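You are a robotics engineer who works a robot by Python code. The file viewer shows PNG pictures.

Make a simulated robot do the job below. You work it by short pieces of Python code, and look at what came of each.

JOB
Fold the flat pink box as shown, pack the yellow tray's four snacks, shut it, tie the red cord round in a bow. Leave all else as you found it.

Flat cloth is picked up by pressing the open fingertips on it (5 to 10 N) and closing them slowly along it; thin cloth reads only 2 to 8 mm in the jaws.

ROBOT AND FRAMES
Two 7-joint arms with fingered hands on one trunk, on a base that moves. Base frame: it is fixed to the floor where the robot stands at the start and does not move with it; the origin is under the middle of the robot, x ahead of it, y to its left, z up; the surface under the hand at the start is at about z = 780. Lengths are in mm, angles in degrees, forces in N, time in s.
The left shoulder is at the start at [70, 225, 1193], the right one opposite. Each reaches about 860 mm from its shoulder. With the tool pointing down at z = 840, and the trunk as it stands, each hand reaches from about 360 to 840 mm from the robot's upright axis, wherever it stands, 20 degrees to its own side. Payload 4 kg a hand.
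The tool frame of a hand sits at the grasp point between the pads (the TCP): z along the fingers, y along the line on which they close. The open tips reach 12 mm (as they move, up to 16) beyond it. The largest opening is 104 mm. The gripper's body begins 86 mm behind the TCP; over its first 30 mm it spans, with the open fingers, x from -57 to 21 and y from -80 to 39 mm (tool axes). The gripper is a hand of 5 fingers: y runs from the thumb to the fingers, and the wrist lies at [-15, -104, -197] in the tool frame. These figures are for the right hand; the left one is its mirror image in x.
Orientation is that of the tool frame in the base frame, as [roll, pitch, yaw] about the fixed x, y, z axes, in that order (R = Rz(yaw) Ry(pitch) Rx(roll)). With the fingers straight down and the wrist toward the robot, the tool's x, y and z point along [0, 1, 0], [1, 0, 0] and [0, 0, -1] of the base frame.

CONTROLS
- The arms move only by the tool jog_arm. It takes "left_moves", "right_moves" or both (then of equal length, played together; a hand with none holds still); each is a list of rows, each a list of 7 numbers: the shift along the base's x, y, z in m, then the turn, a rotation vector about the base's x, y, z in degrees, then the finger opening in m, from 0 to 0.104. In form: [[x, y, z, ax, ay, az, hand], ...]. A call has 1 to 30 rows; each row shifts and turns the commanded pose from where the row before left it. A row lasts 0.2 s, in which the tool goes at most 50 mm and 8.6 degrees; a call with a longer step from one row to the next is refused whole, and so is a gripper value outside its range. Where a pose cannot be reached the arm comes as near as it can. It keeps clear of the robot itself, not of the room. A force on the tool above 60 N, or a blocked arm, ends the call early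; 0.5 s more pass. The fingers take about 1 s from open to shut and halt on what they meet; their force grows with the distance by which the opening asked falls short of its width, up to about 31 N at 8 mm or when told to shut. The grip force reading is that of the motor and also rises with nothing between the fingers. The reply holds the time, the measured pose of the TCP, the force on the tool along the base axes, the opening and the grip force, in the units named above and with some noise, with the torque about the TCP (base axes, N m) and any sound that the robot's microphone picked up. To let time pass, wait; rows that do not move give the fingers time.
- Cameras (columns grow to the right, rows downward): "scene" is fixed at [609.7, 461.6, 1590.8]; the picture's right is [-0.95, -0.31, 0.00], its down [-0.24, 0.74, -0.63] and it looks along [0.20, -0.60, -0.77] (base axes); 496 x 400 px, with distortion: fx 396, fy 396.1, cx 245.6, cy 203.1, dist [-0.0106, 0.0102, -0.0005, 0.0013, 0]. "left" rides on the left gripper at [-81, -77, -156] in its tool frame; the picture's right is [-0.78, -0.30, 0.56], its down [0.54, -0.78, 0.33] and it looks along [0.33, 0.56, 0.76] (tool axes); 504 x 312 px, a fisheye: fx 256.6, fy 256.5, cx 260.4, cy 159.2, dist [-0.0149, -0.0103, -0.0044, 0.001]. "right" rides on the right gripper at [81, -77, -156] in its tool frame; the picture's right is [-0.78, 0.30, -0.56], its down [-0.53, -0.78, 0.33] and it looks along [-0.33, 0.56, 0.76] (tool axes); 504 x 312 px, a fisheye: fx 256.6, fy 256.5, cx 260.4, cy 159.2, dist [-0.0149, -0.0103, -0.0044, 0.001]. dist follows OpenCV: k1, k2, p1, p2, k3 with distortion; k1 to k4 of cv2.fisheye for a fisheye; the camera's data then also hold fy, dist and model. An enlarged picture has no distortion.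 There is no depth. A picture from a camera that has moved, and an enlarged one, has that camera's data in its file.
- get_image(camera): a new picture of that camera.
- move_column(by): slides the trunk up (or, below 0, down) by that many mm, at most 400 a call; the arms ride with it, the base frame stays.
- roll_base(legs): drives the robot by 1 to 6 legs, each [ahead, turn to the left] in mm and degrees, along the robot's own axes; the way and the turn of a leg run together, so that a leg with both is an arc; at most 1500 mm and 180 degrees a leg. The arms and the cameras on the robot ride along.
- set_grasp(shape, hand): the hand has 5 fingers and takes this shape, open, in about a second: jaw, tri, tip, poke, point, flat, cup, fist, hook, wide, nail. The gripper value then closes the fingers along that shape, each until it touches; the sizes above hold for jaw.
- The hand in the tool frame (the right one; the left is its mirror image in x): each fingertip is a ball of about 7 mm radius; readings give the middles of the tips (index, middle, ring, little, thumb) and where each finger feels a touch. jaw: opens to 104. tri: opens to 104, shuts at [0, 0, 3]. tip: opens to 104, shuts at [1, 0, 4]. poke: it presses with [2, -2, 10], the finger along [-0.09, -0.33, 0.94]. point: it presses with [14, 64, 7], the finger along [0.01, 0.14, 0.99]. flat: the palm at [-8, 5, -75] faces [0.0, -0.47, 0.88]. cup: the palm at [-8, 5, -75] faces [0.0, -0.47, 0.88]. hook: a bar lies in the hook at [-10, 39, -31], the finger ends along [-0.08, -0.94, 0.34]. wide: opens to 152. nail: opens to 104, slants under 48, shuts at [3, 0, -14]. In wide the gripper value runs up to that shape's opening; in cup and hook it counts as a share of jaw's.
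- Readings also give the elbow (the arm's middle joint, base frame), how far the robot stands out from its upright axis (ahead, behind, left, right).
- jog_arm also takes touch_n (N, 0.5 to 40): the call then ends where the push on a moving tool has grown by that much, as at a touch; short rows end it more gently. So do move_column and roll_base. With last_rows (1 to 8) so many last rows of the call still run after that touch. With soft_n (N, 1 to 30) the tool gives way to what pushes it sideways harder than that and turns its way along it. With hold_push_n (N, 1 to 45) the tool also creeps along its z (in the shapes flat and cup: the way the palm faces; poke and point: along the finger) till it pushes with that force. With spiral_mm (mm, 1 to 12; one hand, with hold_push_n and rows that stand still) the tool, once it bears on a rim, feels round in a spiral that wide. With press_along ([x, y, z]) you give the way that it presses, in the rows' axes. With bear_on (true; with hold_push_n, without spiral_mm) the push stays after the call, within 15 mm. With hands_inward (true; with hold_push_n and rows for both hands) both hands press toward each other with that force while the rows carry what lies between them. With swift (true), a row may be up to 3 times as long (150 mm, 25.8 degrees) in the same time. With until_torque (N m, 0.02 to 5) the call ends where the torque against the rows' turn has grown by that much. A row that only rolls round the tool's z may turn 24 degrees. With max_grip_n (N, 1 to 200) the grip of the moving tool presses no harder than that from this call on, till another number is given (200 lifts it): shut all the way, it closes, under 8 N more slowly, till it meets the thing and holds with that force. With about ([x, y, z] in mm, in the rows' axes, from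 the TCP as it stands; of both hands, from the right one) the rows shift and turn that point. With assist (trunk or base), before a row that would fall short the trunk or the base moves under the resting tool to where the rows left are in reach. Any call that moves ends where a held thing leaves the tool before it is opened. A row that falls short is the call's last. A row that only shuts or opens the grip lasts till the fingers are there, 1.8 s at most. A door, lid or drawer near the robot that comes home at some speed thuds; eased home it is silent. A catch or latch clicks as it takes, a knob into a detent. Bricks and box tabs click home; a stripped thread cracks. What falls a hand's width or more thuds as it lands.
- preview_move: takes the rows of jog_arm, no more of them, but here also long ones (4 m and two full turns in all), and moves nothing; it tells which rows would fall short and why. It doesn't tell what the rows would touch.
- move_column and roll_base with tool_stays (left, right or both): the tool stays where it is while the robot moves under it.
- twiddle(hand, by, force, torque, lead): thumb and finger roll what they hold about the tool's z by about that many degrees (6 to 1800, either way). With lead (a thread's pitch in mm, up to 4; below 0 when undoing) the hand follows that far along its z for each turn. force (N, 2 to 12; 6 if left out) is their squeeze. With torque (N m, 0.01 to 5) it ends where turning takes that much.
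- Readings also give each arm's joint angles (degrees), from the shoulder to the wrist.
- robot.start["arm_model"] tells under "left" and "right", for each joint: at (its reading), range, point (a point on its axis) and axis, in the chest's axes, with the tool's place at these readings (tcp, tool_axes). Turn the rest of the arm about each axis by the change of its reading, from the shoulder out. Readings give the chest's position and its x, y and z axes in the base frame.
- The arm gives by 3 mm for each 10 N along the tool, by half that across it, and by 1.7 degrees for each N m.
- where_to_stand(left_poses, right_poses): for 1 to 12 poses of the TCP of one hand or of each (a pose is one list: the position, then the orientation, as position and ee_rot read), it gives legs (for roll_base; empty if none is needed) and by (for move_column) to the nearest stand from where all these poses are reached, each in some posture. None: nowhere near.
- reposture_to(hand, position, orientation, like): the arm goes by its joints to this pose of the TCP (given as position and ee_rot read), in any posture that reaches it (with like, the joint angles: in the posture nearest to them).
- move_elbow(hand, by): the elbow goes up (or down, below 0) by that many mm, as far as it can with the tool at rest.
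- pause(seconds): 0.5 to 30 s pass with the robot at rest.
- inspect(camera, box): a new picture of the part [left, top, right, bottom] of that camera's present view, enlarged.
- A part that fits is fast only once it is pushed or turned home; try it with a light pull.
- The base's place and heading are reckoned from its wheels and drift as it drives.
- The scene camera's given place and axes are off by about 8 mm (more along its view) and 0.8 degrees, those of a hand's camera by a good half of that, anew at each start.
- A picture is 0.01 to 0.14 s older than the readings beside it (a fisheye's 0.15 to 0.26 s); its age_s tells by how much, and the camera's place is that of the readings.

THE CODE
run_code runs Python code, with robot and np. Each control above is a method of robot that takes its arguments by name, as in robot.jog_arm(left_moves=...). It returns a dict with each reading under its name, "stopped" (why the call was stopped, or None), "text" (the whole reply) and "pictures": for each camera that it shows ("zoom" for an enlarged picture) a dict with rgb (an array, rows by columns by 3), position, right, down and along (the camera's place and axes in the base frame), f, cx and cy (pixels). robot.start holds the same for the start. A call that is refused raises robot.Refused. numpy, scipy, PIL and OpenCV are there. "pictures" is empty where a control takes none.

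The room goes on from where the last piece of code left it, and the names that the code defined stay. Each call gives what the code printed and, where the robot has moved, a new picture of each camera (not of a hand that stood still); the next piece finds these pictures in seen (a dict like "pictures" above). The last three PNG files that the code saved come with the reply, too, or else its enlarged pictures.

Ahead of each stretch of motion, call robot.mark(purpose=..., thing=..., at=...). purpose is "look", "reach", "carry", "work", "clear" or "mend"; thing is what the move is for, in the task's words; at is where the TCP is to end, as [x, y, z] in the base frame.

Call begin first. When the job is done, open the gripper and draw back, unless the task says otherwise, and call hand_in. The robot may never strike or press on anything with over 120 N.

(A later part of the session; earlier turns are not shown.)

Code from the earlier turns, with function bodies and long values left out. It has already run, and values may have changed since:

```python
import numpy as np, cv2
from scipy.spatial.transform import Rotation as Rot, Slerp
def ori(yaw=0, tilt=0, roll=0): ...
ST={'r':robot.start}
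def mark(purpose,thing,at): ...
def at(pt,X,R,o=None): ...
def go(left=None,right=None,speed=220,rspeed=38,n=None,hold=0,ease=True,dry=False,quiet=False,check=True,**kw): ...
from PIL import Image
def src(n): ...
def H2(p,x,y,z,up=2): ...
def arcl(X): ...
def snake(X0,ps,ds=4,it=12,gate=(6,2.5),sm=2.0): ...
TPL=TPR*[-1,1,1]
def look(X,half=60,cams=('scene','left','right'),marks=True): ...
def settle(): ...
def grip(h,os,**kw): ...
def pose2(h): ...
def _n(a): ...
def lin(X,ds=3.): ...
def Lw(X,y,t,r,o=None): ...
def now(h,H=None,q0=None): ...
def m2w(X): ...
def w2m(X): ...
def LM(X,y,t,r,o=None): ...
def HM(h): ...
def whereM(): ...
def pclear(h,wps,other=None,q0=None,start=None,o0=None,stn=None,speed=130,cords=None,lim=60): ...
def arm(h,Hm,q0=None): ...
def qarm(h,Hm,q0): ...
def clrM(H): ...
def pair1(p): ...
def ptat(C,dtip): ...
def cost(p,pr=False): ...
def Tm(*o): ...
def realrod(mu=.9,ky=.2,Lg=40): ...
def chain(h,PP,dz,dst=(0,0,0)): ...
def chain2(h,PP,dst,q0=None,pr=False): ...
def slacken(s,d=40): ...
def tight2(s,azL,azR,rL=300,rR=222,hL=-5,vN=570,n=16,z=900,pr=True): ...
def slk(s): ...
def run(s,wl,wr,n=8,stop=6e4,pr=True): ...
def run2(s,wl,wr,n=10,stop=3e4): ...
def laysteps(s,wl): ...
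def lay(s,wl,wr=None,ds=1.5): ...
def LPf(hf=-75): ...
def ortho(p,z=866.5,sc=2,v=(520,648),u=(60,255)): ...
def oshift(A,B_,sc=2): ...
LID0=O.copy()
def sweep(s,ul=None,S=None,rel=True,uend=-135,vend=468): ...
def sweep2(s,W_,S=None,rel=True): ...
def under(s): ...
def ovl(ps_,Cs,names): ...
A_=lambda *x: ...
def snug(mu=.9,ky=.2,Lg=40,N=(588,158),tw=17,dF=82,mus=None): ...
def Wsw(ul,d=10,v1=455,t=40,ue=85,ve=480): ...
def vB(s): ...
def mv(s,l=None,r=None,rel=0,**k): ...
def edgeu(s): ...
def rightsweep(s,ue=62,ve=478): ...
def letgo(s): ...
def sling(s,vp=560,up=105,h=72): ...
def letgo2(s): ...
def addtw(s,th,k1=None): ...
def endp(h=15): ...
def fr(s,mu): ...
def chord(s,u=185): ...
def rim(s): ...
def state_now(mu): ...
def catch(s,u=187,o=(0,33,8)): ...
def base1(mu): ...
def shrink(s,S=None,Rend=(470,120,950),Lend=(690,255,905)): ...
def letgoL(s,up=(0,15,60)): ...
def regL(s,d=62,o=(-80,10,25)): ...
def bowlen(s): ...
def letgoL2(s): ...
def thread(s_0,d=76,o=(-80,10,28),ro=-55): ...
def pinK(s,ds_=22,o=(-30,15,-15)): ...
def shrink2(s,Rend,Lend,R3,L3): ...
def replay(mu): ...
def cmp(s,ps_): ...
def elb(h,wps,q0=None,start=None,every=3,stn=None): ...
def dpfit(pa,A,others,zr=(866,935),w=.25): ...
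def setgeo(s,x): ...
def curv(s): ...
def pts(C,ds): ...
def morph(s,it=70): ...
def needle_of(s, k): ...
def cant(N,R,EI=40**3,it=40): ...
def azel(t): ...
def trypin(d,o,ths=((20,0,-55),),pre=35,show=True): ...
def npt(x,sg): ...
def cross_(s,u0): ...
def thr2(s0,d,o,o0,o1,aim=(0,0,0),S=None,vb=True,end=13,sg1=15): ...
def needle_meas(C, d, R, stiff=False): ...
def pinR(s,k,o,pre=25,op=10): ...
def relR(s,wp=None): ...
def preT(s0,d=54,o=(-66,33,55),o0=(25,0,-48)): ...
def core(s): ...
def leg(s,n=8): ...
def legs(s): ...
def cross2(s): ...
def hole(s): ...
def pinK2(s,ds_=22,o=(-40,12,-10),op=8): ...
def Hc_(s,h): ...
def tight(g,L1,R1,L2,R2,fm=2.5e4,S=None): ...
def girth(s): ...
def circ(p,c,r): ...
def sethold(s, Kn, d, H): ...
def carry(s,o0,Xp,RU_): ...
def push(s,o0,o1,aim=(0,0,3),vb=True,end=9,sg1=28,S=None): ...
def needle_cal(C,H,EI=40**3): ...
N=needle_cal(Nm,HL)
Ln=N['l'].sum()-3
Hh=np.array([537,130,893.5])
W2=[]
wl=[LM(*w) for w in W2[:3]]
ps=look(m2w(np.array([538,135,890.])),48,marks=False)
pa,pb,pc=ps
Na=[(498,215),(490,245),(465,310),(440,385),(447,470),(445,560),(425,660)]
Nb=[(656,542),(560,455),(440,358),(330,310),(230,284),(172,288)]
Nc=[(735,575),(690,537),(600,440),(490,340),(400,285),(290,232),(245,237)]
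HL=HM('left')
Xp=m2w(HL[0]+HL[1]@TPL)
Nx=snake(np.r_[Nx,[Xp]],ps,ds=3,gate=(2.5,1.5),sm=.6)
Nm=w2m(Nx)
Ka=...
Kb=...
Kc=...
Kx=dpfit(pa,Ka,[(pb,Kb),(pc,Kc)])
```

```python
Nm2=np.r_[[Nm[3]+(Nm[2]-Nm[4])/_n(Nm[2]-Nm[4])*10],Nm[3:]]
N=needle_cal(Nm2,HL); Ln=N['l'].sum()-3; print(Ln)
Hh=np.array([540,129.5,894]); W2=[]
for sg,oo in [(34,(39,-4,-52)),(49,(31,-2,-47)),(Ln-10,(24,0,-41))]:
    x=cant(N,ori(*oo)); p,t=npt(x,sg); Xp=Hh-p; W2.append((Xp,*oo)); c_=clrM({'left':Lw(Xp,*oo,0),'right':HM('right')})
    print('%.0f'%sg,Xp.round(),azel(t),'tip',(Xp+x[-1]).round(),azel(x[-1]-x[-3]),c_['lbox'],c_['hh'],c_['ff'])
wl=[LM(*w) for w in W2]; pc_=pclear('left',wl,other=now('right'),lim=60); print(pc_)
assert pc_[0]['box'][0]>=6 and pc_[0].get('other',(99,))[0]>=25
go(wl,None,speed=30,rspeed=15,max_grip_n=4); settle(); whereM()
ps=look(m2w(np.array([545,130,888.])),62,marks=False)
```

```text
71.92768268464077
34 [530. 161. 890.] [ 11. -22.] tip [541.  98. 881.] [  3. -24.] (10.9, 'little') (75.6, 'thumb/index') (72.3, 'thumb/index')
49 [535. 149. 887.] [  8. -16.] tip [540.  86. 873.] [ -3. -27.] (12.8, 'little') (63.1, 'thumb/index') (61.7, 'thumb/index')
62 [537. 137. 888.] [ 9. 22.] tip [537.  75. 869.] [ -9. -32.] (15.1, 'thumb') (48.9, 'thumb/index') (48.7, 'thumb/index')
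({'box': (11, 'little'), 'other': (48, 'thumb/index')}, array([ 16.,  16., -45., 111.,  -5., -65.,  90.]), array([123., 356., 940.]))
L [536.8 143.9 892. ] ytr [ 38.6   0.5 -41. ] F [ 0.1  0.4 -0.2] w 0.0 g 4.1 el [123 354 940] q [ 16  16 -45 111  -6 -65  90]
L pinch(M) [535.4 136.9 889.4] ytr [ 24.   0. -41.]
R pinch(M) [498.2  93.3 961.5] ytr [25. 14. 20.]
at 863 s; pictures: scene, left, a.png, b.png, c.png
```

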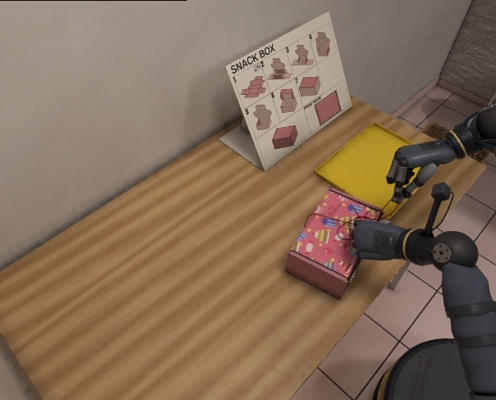

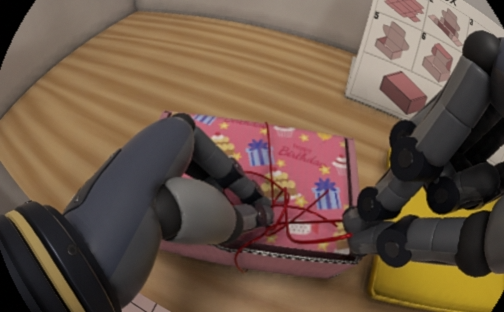

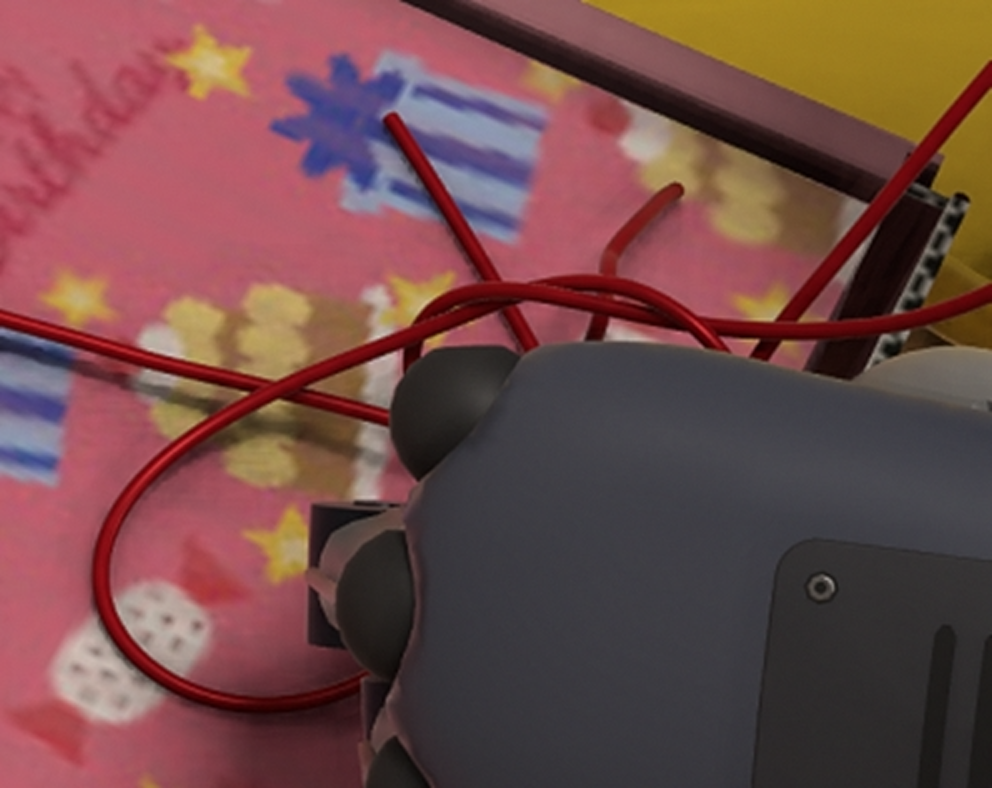

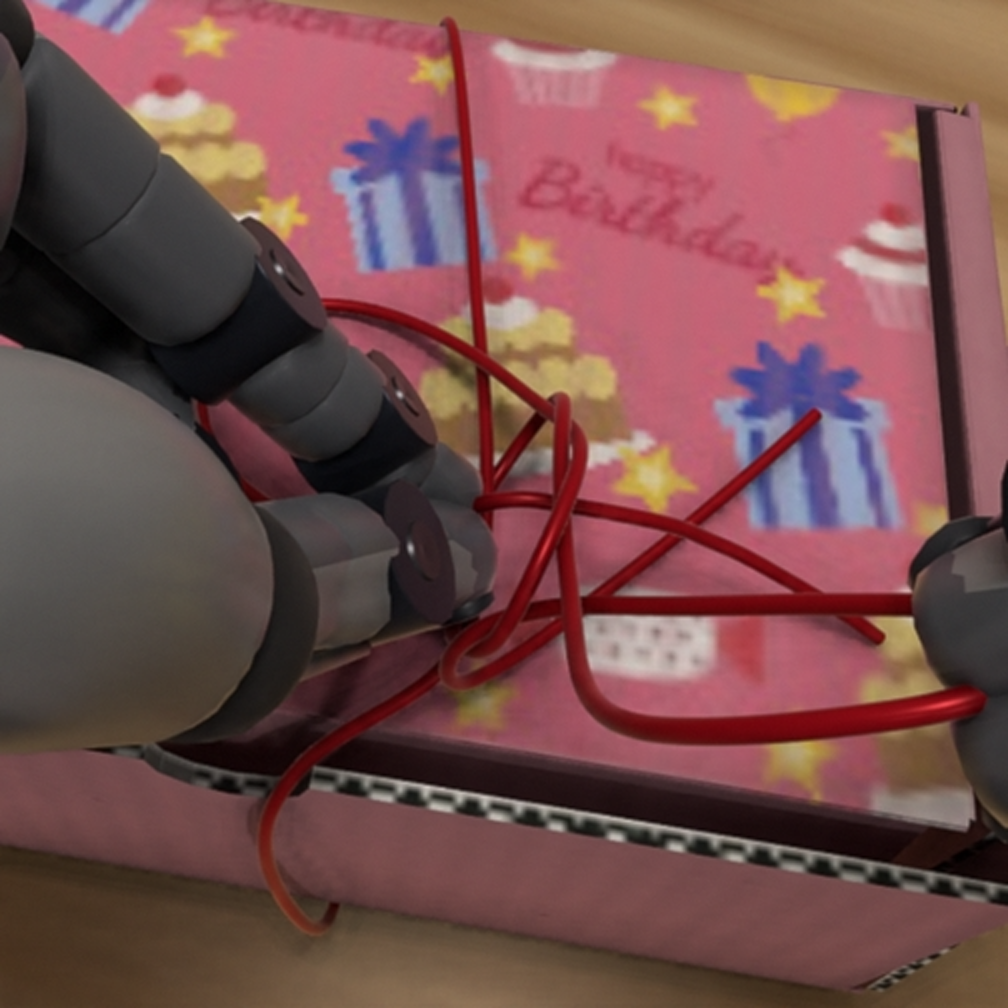

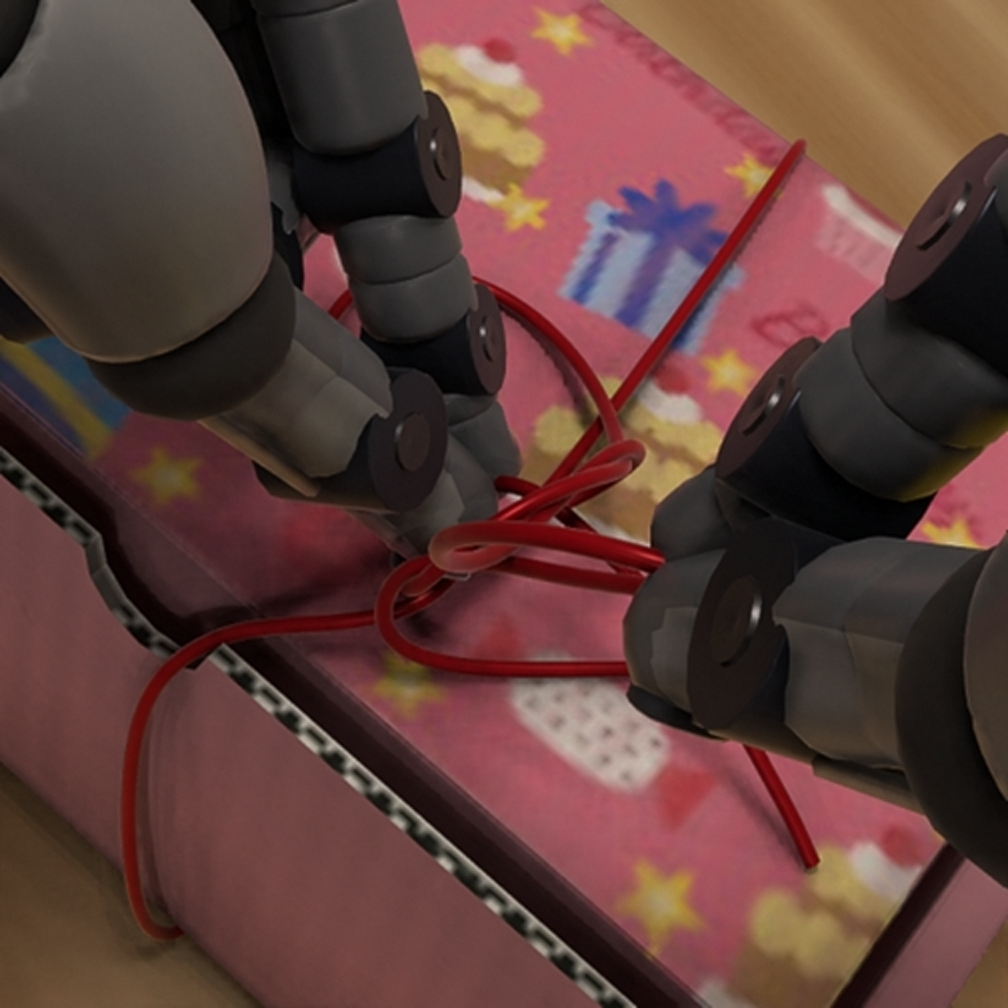

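```python
X0=np.array([535.4,136.9,889.4]); R0=ori(24,0,-41)
X1=X0-R0[:,2]*18
wl=[LM(X1,22,1,-40,10),LM((548,156,922),-12,12,-24,9)]
pc_=pclear('left',wl,other=now('right'),lim=60); print(X1.round(),pc_)
assert pc_[0].get('door',(99,))[0]>=35 and pc_[0].get('other',(99,))[0]>=25
mark('clear','red cord: let go of the left tail',m2w(np.array([548,156,922.])))
grip('left',[3,6,9,10])
go(wl,None,speed=50,rspeed=28); robot.pause(seconds=0.5); settle(); whereM()
ps=look(m2w(np.array([552,135,885.])),62,marks=False)
```

```text
[531. 148. 903.] ({'box': (31, 'thumb'), 'other': (51, 'thumb/index')}, array([ 33.,  28., -52., 111.,  19., -59.,  61.]), array([ 170.,  438., 1001.]))
  >>  Lmean [ 0.23  0.05 -0.02] | Rmean [ 0.01 -0.05  0.18]
left w 9.3 g 0.0 [-1.1 12.3  3.9] [ -0.7 -12.2   3. ] d 24.5 
L [547.3 164.4 925.4] ytr [  3.   11.7 -24.1] F [-0.1 -0.2  0.1] w 9.3 g 0.0 el [ 175  436 1002] q [ 33  28 -52 111  20 -59  61]
L pinch(M) [549.3 155.4 921.4] ytr [-12.  12. -24.]
R pinch(M) [498.2  93.3 961.5] ytr [25. 14. 20.]
at 869 s; pictures: scene, left, a.png, b.png, c.png
```

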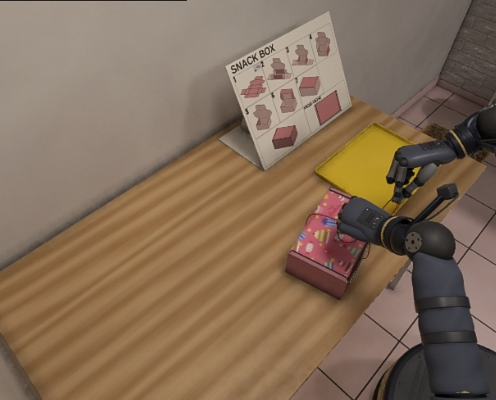

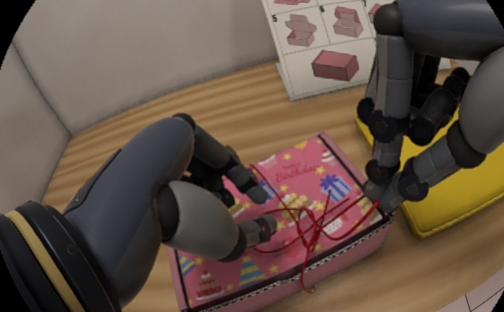

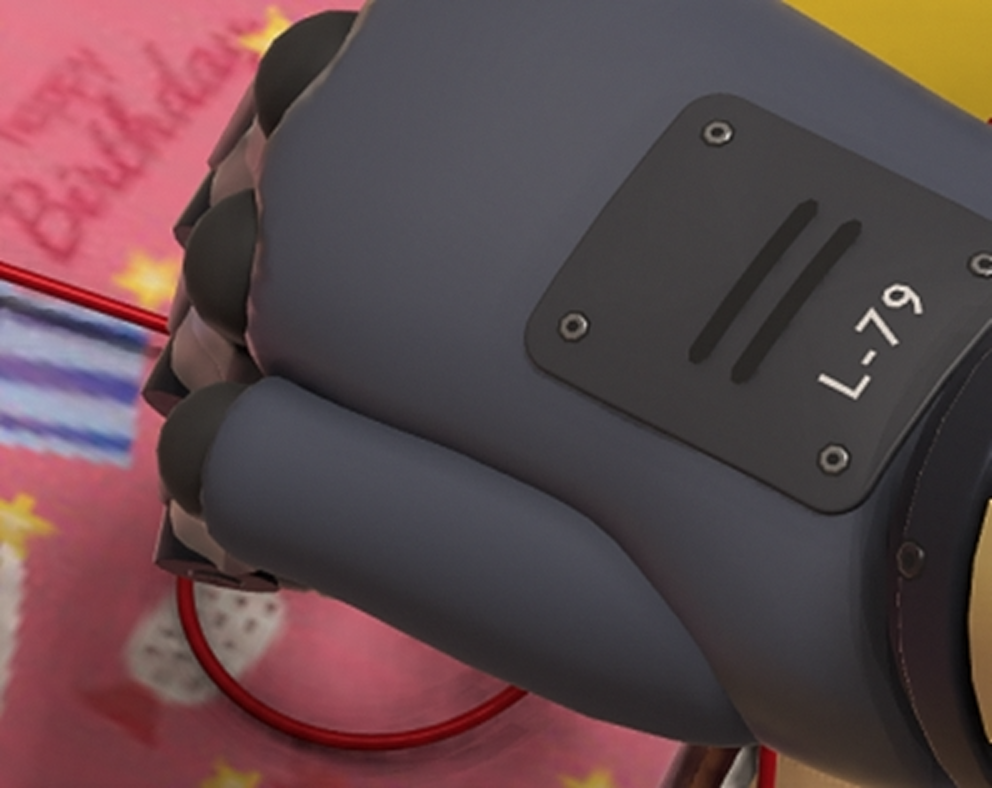

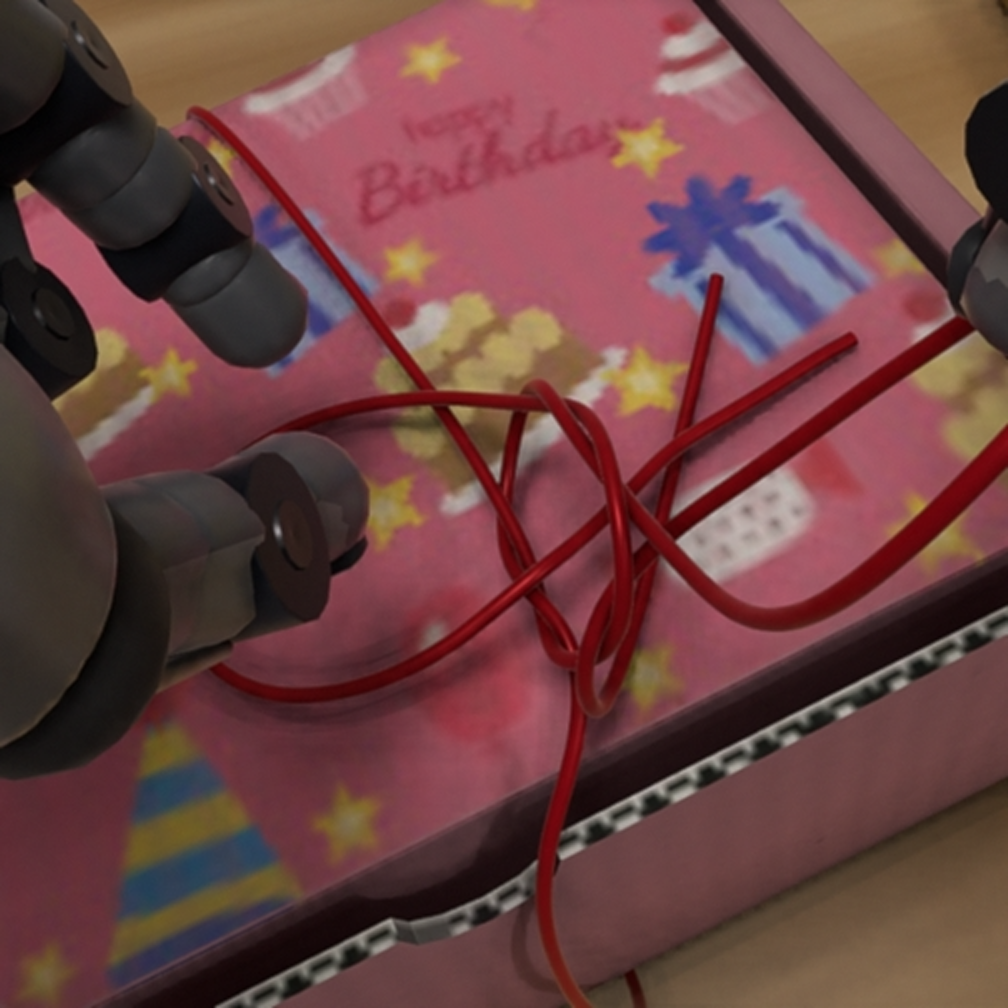

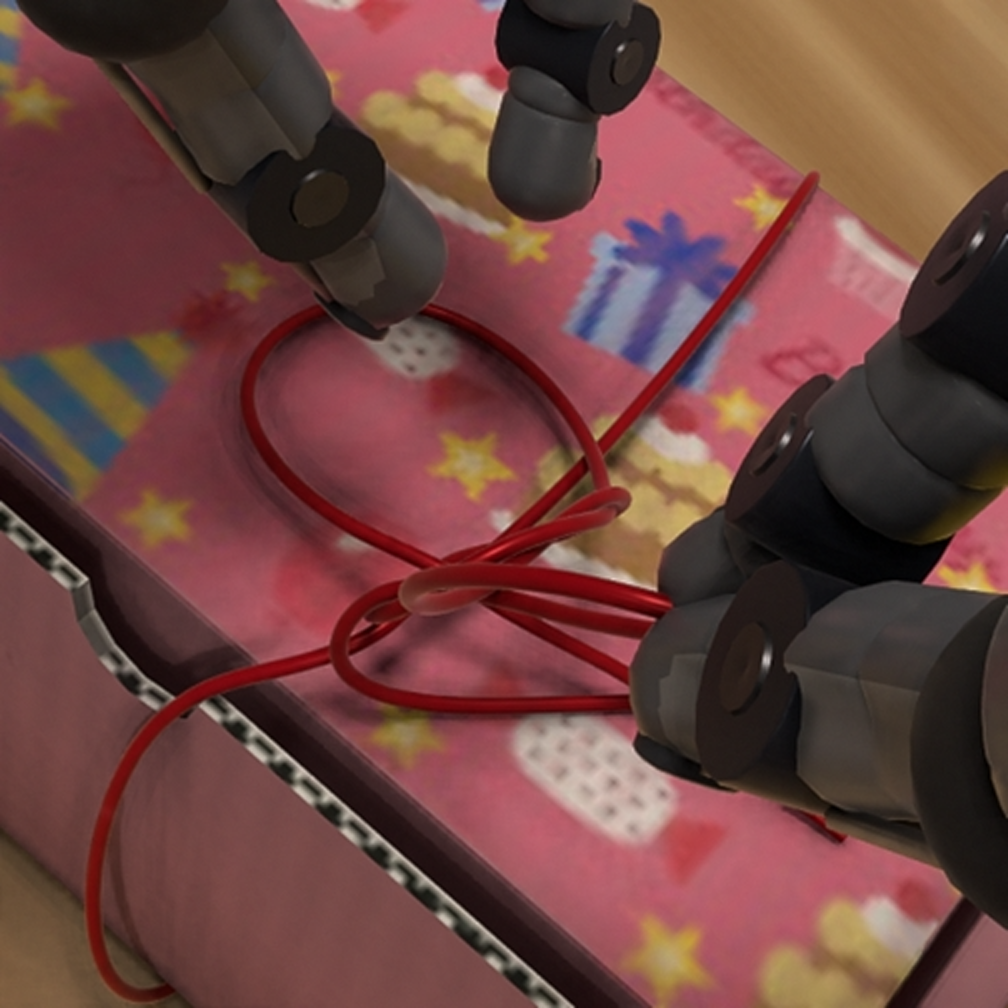

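```python
pa,pb,pc=ps
Lc=[(612,505),(600,470),(580,420),(530,365),(470,325),(425,310),(370,303),(320,310),(275,335),(250,380),(255,430),(290,485),(350,530),(440,570),(540,628),(630,678)]
Lb=[(590,425),(560,408),(490,400),(430,397),(370,403),(300,422),(255,440),(190,490),(160,560),(175,620),(215,668),(280,692),(350,688),(430,657),(520,585),(610,510),(680,440),(770,388),(855,340)]
La=[(183,580),(195,640),(240,700),(310,735),(390,742),(470,720),(525,690)]
Lx=dpfit(pc,Lc,[(pb,Lb)],zr=(866,905),w=.6)
Lx=snake(Lx,ps,ds=3,gate=(2.5,1.5),sm=1.2); Lm=w2m(Lx)
for s_ in range(0,int(arcl(Lm)[-1]),6): print(s_,pts(Lm,[s_])[0].round(1))
print('K tip'); Tm((pb,855,340),(pc,842,838))
Bx=snake(m2w(np.array([[610,141,872],[585,138,875],[560,135,878.]])),ps,ds=3,gate=(4,1.5),sm=2); print(w2m(Bx)[::3].round(1))
ovl(ps,[Lx,Bx],['a.png','b.png','c.png'])
```

```text
len 158 seen [19 41 50] of 53 rms [0.21 0.28 0.26]
0 [563.5 130.3 880.3]
6 [566.9 135.3 880.2]
12 [569.8 140.4 879.2]
18 [572.5 145.5 877.4]
24 [575.  150.4 875. ]
30 [577.4 155.3 872.5]
36 [578.9 160.6 870.3]
42 [578.1 166.3 868.7]
48 [575.  171.3 867.8]
54 [570.7 175.4 867.6]
60 [565.5 178.5 867.7]
66 [559.8 180.1 868. ]
72 [553.8 179.5 868.4]
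78 [548.4 177.3 869.2]
84 [543.7 173.9 870.8]
90 [539.8 169.9 873. ]
96 [536.7 165.5 875.6]
102 [534.2 160.7 878.2]
108 [532.4 155.5 880.5]
114 [531.6 149.9 882.5]
120 [531.8 144.1 884.1]
126 [532.8 138.3 884.9]
132 [534.2 132.4 884.9]
138 [535.9 126.7 884.1]
144 [538.1 121.3 882.7]
150 [540.7 116.4 880.7]
156 [543.7 112.  877.8]
K tip
[551.  77. 871.] [0.2 0.2]
len 51 seen [ 7 18 18] of 18 rms [0.14 0.07 0.05]
[[610.5 139.  873.7]
 [602.2 137.9 873.6]
 [593.6 136.9 873.7]
 [584.6 136.  874. ]
 [575.4 135.1 874.8]
 [566.1 134.2 876. ]]
at 869 s; pictures: a.png, b.png, c.png
```

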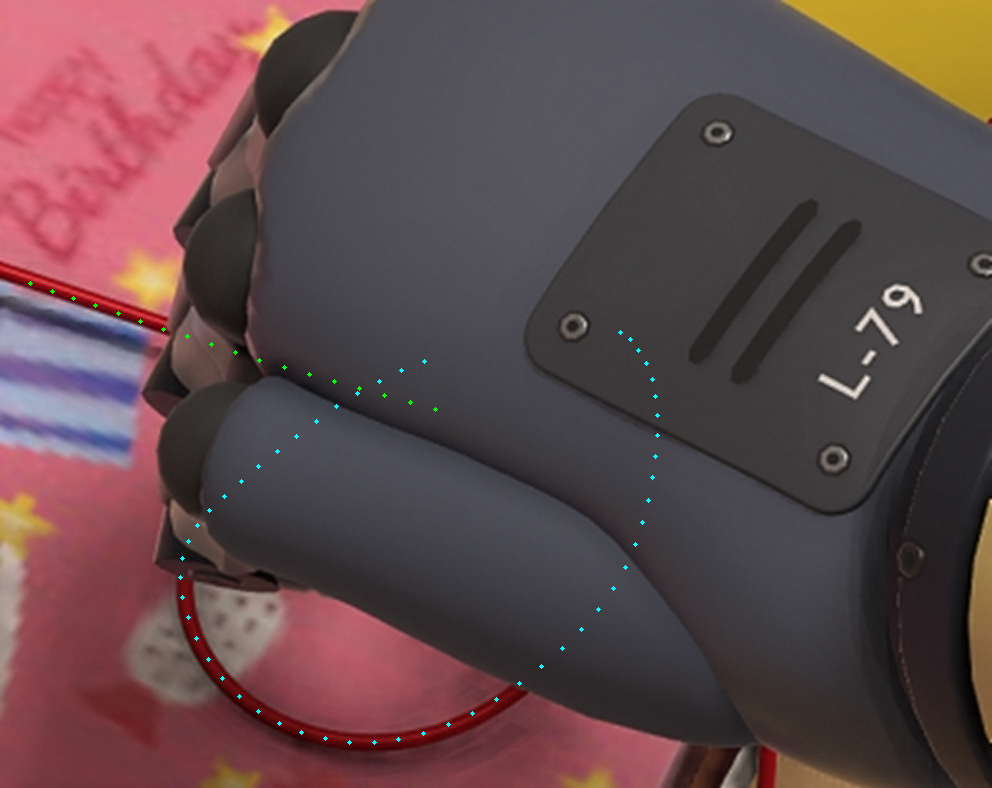

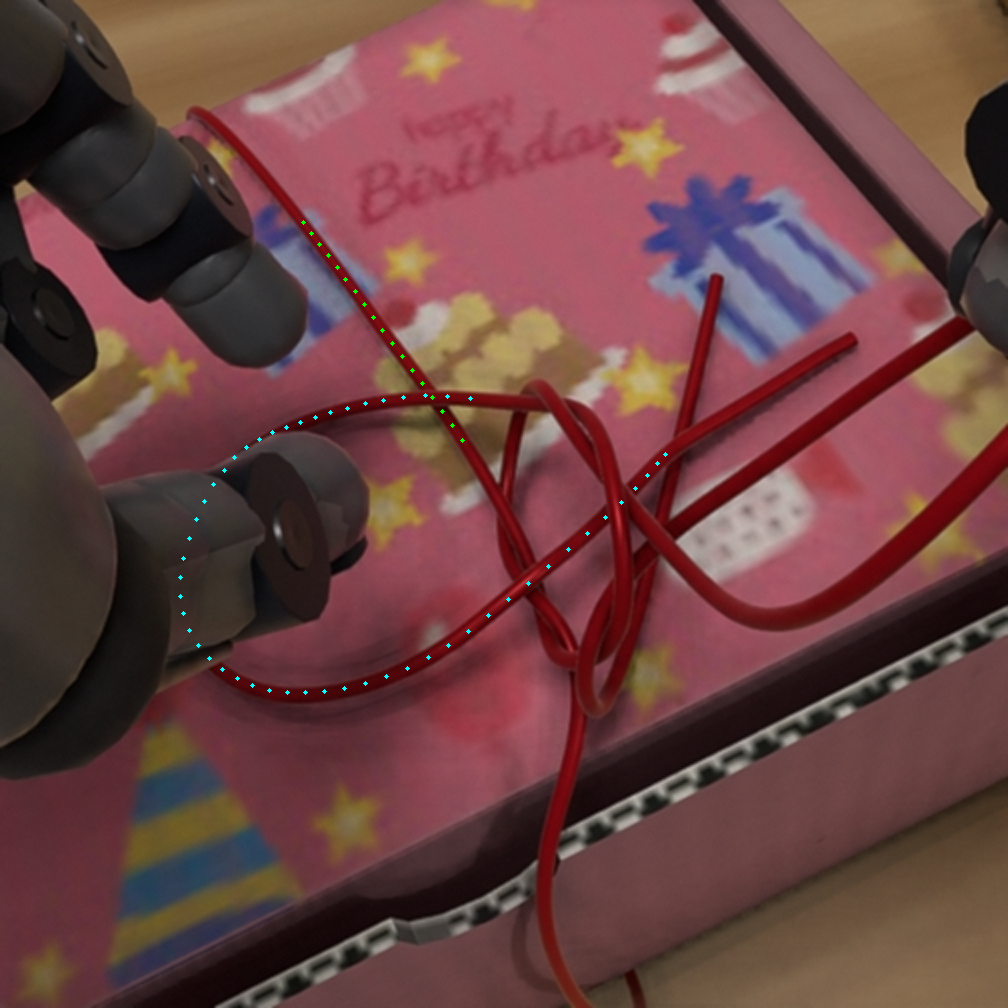

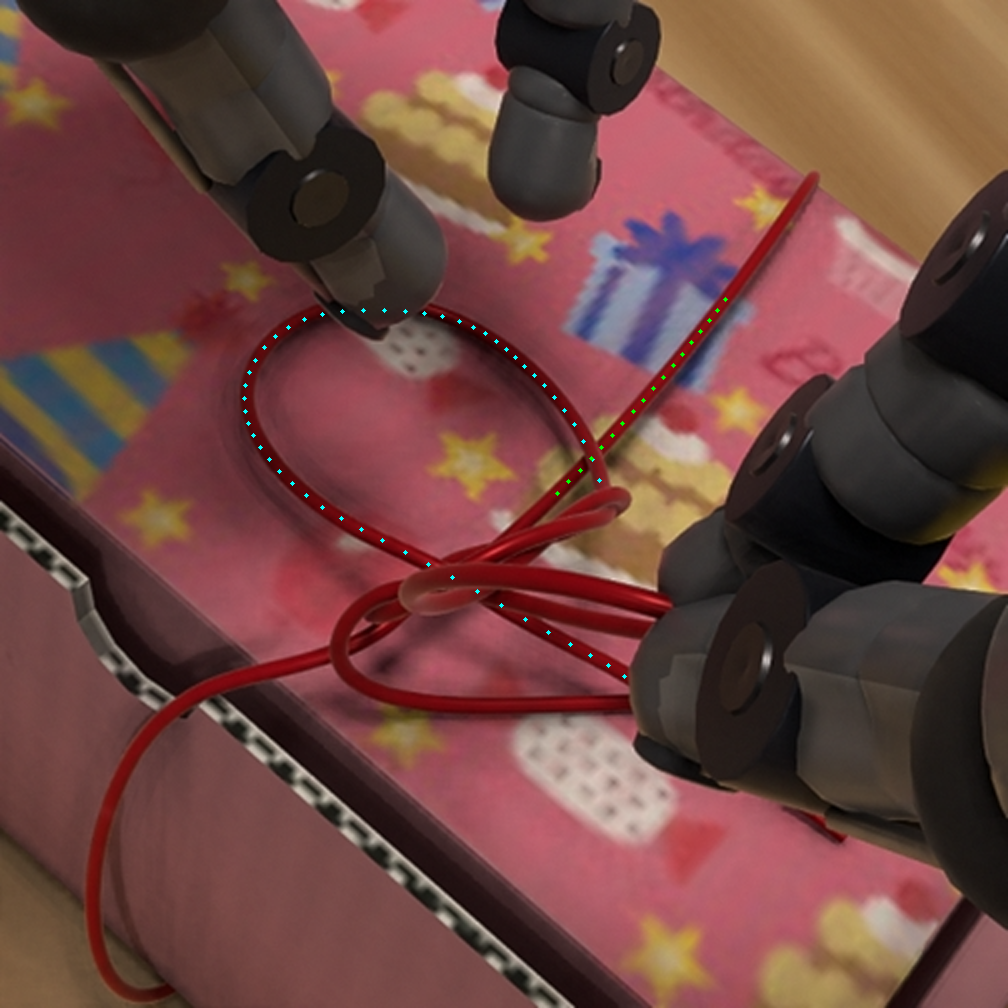

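```python
src('ortho'); src('oshift')
X=m2w(np.array([569,143,878.])); t=m2w(np.array([574,150.5,873.7]))-X; t/=_n(t)
rs=[(p['position']-X)/_n(p['position']-X) for p in ps]
for p in ps: print(p['cam'],w2m(p['position']).round())
for i,j in((1,2),(0,1),(0,2)):
    n=np.cross(rs[i],t); n/=_n(n); print(i,j,'%.2f'%abs(n@rs[j]))
for p in ps[1:]:
    try: print(oshift(LID0,ortho(p)))
    except Exception as e: print('E',e)
```

```text
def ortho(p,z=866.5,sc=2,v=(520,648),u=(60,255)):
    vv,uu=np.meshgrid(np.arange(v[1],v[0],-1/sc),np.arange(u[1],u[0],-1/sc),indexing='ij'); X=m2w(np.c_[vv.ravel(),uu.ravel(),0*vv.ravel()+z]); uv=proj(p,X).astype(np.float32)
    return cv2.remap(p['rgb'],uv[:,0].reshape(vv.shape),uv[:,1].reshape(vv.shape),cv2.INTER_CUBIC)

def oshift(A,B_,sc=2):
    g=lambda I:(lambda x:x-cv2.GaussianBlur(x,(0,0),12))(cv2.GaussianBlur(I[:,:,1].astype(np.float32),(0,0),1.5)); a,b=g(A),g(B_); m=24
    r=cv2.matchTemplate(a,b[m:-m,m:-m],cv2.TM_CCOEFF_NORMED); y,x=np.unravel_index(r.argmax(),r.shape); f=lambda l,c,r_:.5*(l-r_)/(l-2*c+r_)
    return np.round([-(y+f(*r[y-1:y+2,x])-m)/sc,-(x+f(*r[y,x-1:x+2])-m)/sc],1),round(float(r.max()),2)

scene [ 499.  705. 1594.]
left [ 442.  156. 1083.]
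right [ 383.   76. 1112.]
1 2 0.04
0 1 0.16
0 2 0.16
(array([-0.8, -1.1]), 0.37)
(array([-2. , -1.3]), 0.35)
at 869 s; pictures: none, as the robot has not moved
```

```python
Xg=np.array([569.5,143.5,877.5]); tg=np.array([.5,.75,-.43]); tg/=_n(tg); Bm=lin(w2m(Bx),1.); HR=HM('right')
rR=w2m(ps[2]['position'])-Xg; rR/=_n(rR); nR=np.cross(rR,tg); nR/=_n(nR)
for y_ in (-40,-30,-20,-10):
  for t_ in (-12,0,10):
    for r_ in (-10,-25):
        R=ori(y_,t_,r_); H=at(TPL,Xg,R,7); c_=clrM({'left':H,'right':HR}); cam=Xg-R[:,2]*18+R@np.array([-81,-77,-156.]); rl=(cam-Xg)/_n(cam-Xg); ix=Xg+R[:,1]*10.5
        print((y_,t_,r_),'dir',(tg@R).round(2),'view %.2f'%(nR@rl),'lid',c_['lbox'],'R',c_['hh'],'band %.1f'%(_n(Bm-ix).min()-8.25))
```

```text
(-40, -12, -10) dir [ 0.96 -0.04  0.28] view -0.33 lid (1.9, 'index') R (26.9, 'cam/index') band -6.6
(-40, -12, -25) dir [ 1.   -0.09  0.03] view -0.43 lid (2.7, 'index') R (65.8, 'cam/index') band -6.9
(-40, 0, -10) dir [ 0.96 -0.1   0.27] view -0.15 lid (4.1, 'index') R (54.4, 'cam/index') band -5.0
(-40, 0, -25) dir [ 1.   -0.1   0.01] view -0.26 lid (4.4, 'thumb') R (80.9, 'cam/index') band -5.0
(-40, 10, -10) dir [ 0.96 -0.14  0.25] view -0.00 lid (2.8, 'thumb') R (65.4, 'thumb/index') band -3.2
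(-40, 10, -25) dir [ 1.   -0.1  -0.01] view -0.10 lid (2.7, 'thumb') R (83.5, 'thumb/index') band -3.2
(-30, -12, -10) dir [0.96 0.11 0.25] view -0.35 lid (1.9, 'index') R (16.2, 'cam/index') band -5.4
(-30, -12, -25) dir [ 1.    0.06 -0.  ] view -0.42 lid (2.7, 'index') R (59.0, 'cam/index') band -5.8
(-30, 0, -10) dir [0.96 0.06 0.27] view -0.17 lid (4.1, 'index') R (41.0, 'cam/index') band -4.1
(-30, 0, -25) dir [1.   0.06 0.01] view -0.24 lid (4.4, 'thumb') R (70.3, 'cam/index') band -4.1
(-30, 10, -10) dir [0.96 0.01 0.27] view -0.01 lid (2.8, 'thumb') R (57.1, 'cam/thumb') band -2.5
(-30, 10, -25) dir [1.   0.06 0.02] view -0.08 lid (2.7, 'thumb') R (77.4, 'thumb/index') band -2.3
(-20, -12, -10) dir [0.94 0.27 0.22] view -0.37 lid (1.9, 'index') R (6.3, 'cam/index') band -4.0
(-20, -12, -25) dir [ 0.98  0.21 -0.03] view -0.41 lid (2.7, 'index') R (52.0, 'cam/index') band -4.4
(-20, 0, -10) dir [0.94 0.21 0.27] view -0.19 lid (4.1, 'index') R (27.2, 'cam/index') band -2.8
(-20, 0, -25) dir [0.98 0.21 0.02] view -0.23 lid (4.4, 'thumb') R (58.9, 'cam/index') band -2.8
(-20, 10, -10) dir [0.94 0.16 0.3 ] view -0.03 lid (2.8, 'thumb') R (36.6, 'cam/thumb') band -1.4
(-20, 10, -25) dir [0.98 0.21 0.06] view -0.07 lid (2.7, 'thumb') R (69.7, 'cam/index') band -1.2
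(-10, -12, -10) dir [0.89 0.41 0.2 ] view -0.41 lid (1.9, 'index') R (-1.7, 'cam/index') band -2.3
(-10, -12, -25) dir [ 0.93  0.36 -0.04] view -0.41 lid (2.7, 'index') R (44.7, 'cam/index') band -2.8
(-10, 0, -10) dir [0.89 0.36 0.28] view -0.22 lid (4.1, 'index') R (11.4, 'cam/palm') band -1.3
(-10, 0, -25) dir [0.93 0.36 0.04] view -0.23 lid (4.4, 'thumb') R (47.0, 'cam/index') band -1.3
(-10, 10, -10) dir [0.89 0.31 0.34] view -0.07 lid (2.8, 'thumb') R (15.5, 'cam/thumb') band -0.1
(-10, 10, -25) dir [0.93 0.35 0.1 ] view -0.08 lid (2.7, 'thumb') R (56.4, 'cam/index') band 0.2
at 869 s; pictures: none, as the robot has not moved
```

```python
o=(-10,-6,-26); R=ori(*o); X1=Xg-R[:,2]*16
wl=[LM(X1,*o,8)]; pc_=pclear('left',wl,other=now('right'),lim=60); print(X1.round(),pc_)
assert pc_[0].get('door',(99,))[0]>=35 and pc_[0].get('other',(99,))[0]>=25
mark('reach','red cord: left loop',m2w(Xg))
go(wl,None,speed=45,rspeed=20); robot.pause(seconds=0.5); settle(); whereM()
ps=look(m2w(np.array([572,142,875.])),42,marks=False)
```

```text
[572. 150. 892.] ({'box': (18, 'index'), 'other': (58, 'cam/index')}, array([ 43.,  24., -54.,  93.,  45., -62.,  48.]), array([ 221.,  428., 1027.]))
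L [569.6 164.2 893. ] ytr [  4.2  -5.7 -26.2] F [-0.8 -0.2 -0.3] w 8.9 g 0.2 el [ 222  428 1026] q [ 42  24 -54  93  45 -62  47]
L pinch(M) [570.  149.4 891. ] ytr [-11.  -6. -26.]
R pinch(M) [498.2  93.3 961.5] ytr [25. 14. 20.]
at 871 s; pictures: scene, left, a.png, b.png, c.png
```

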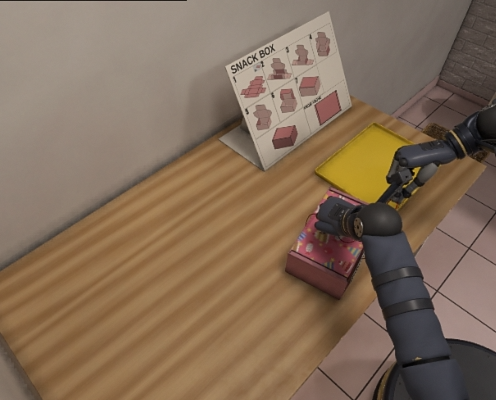

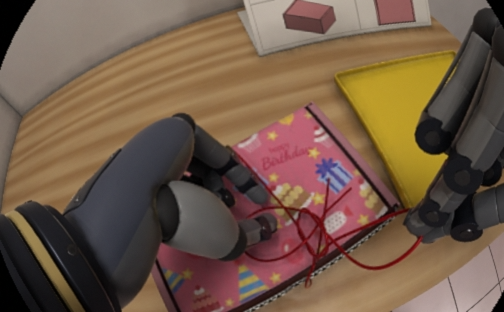

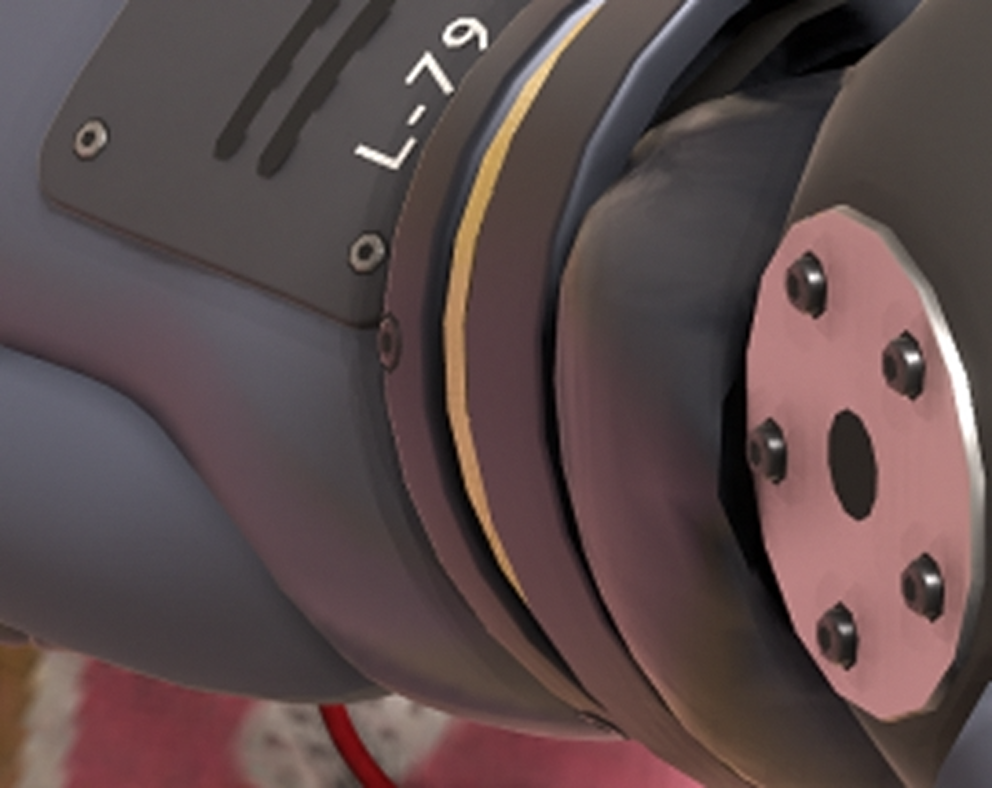

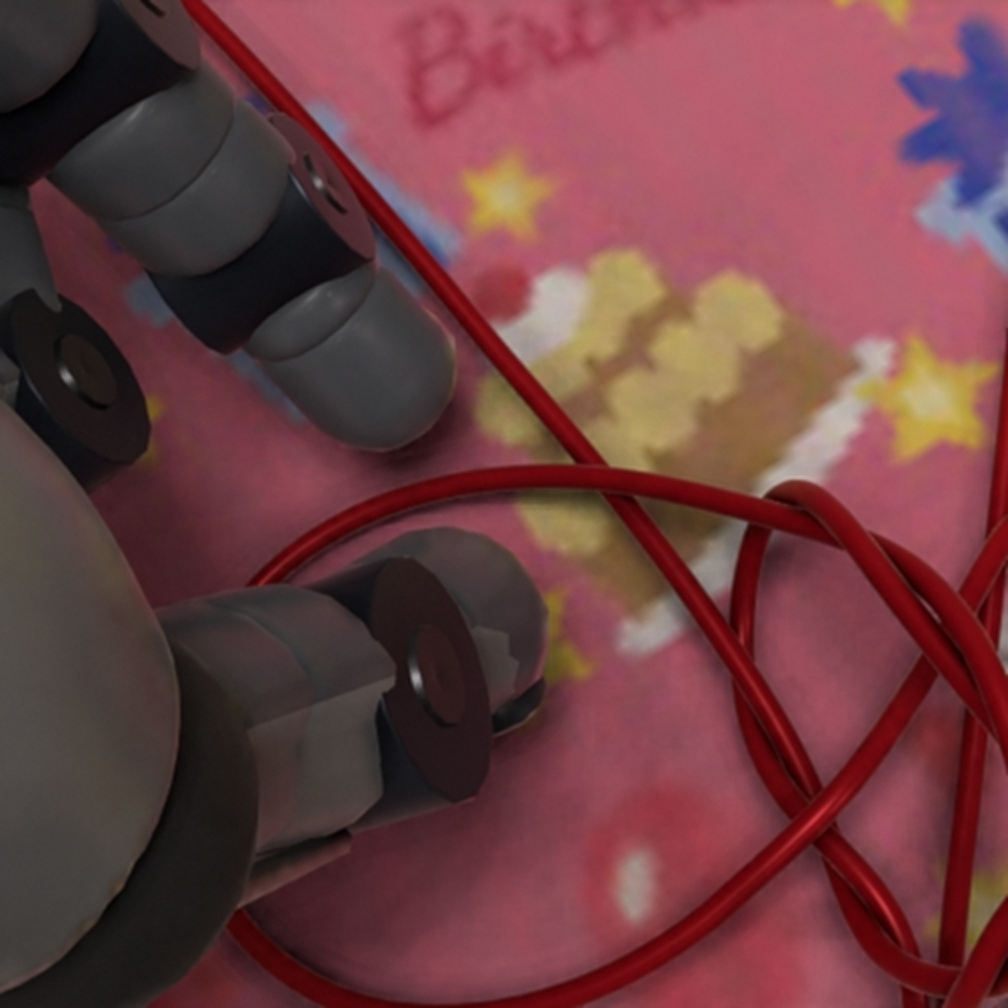

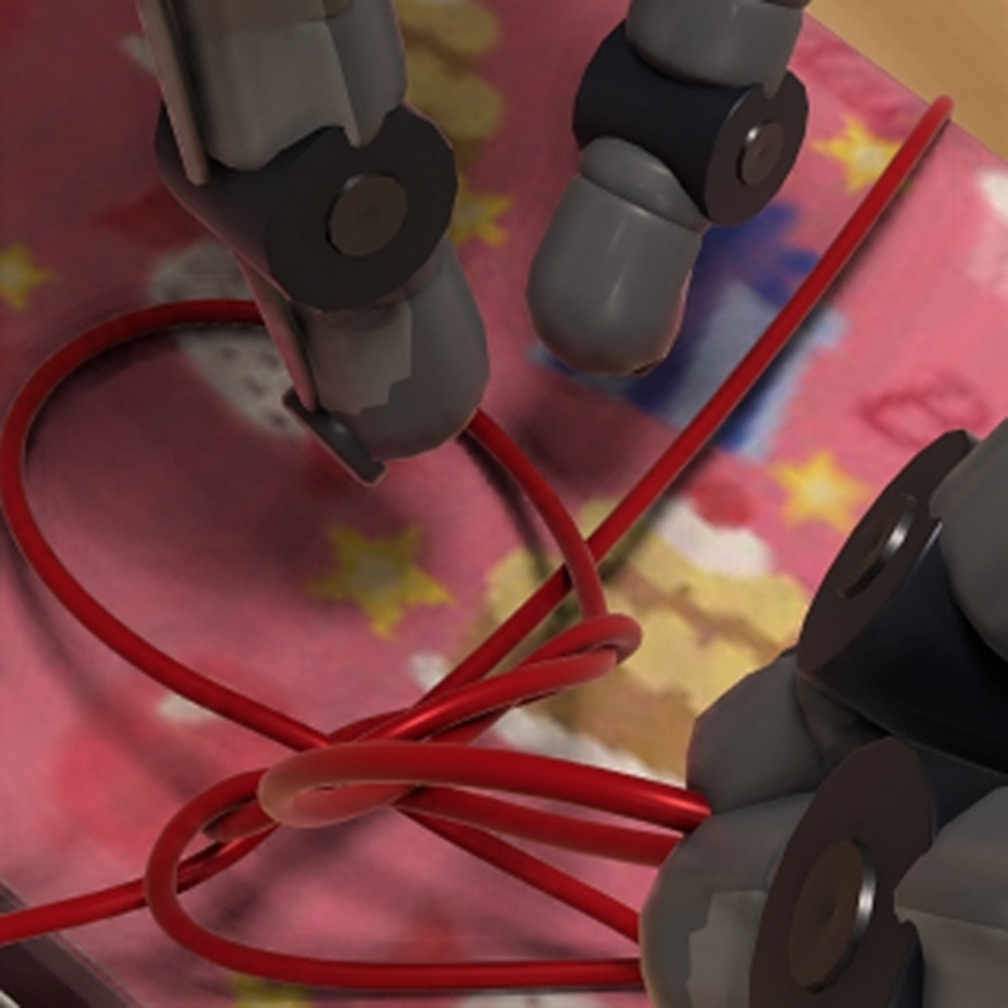

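```python
pa,pb,pc=ps
def blob(p,x,y,r=45,ch=lambda I:I[...,1]*1.-I[...,2]):
    I=p['rgb'].astype(float); x0,y0=int(x/2),int(y/2); r=int(r/2); W=ch(I[y0-r:y0+r+1,x0-r:x0+r+1]); m=W>(W.max()+np.median(W[0]))/2*.8+.2*np.median(W[0]); yy,xx=np.nonzero(m); return (xx.mean()+x0-r)*2+.5,(yy.mean()+y0-r)*2+.5
b1=blob(pb,510,195,56); c1=blob(pc,820,490,56); print(b1,c1); Xs=Tm((pb,*b1),(pc,*c1)); print(w2m(Xs).round(1),w2m(H2(pb,*b1,866.5)).round(1),w2m(H2(pc,*c1,866.5)).round(1))
print('cherry',w2m(H2(pb,502,287,866.5)).round(1),w2m(H2(pc,718,505,866.5)).round(1))
oL=ortho(pb,v=(555,630),u=(100,160),sc=6); oR=ortho(pc,v=(555,630),u=(100,160),sc=6)
Image.fromarray(np.hstack([oL,oR,np.dstack([oL[...,1],oR[...,1],oR[...,1]])])).save('a.png')
def masked(A,B_,sc=6,m=15):
    def pre(I):
        I=I.astype(np.float32); f=I[...,1]/(I[...,0]+8); ok=(I[...,0]>70)&(I[...,1]>.22*I[...,0])&(np.ptp(I,axis=2)>25); ok=cv2.erode(ok.astype(np.uint8),np.ones((9,9)))>0; return cv2.GaussianBlur(f,(0,0),2),ok
    (a,ka),(b,kb)=pre(A),pre(B_); r=np.zeros((2*m+1,2*m+1))
    for dy in range(-m,m+1):
        for dx in range(-m,m+1):
            bs=np.roll(b,(dy,dx),(0,1)); k=ka&np.roll(kb,(dy,dx),(0,1)); k[:m]=k[-m:]=False; k[:,:m]=k[:,-m:]=False; r[dy+m,dx+m]=np.corrcoef(a[k],bs[k])[0,1]
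    y,x=np.unravel_index(r.argmax(),r.shape); f=lambda l,c,r_:.5*(l-r_)/(l-2*c+r_)
    return np.array([-(y+f(*r[y-1:y+2,x])-m)/sc,-(x+f(*r[y,x-1:x+2])-m)/sc]),r.max()
dvu,q=masked(oL,oR); print(dvu,q)
```

```text
(np.float64(504.44493783303733), np.float64(196.40053285968028)) (np.float64(819.0571565802113), np.float64(490.85734870317003))
[597. 126. 870.] [0.3 0.3]
[597.4 126.  870.1] [598.7 125.7 866.5] [600.9 126.5 866.5]
cherry [590.9 130.8 866.5] [592.1 132.  866.5]
[-2.17794029 -0.7332955 ] 0.961361919160219
at 871 s; pictures: a.png
```

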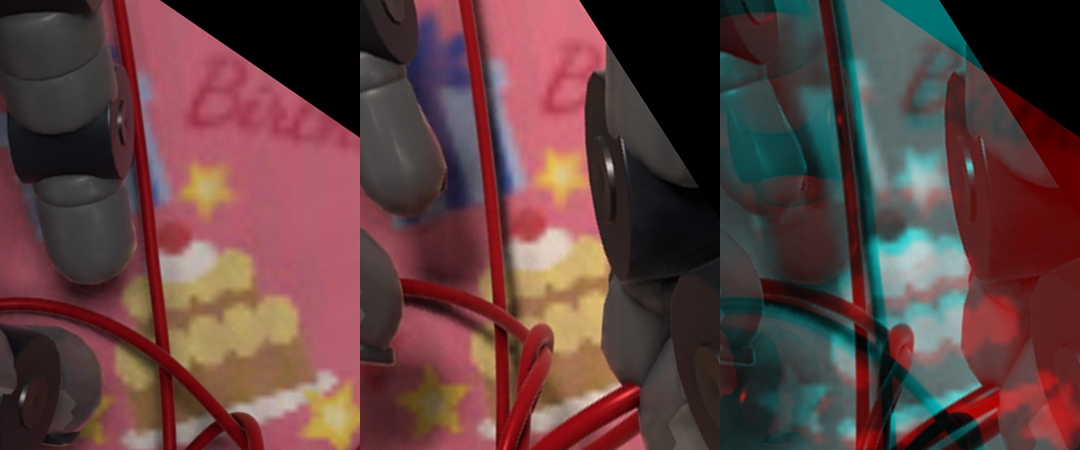

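```python
P,R=pose2('left'); f=np.array(ST['r']['left_fingertips']); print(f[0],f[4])
for p in ps[1:]: ovl([p],[Lx,circ(p,P+R@f[0],7),circ(p,P+R@f[4],7),np.array([P+R@TPL])],[p['name']])
src('fix'); src('pose2')
```

```text
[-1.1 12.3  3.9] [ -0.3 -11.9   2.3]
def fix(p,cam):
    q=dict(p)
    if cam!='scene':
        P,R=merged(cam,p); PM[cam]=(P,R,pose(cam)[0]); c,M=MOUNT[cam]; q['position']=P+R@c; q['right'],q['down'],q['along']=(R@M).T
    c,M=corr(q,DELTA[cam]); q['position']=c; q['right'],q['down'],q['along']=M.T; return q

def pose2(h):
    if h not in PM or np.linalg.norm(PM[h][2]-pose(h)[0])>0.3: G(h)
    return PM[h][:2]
at 871 s; pictures: b.png, c.png
```

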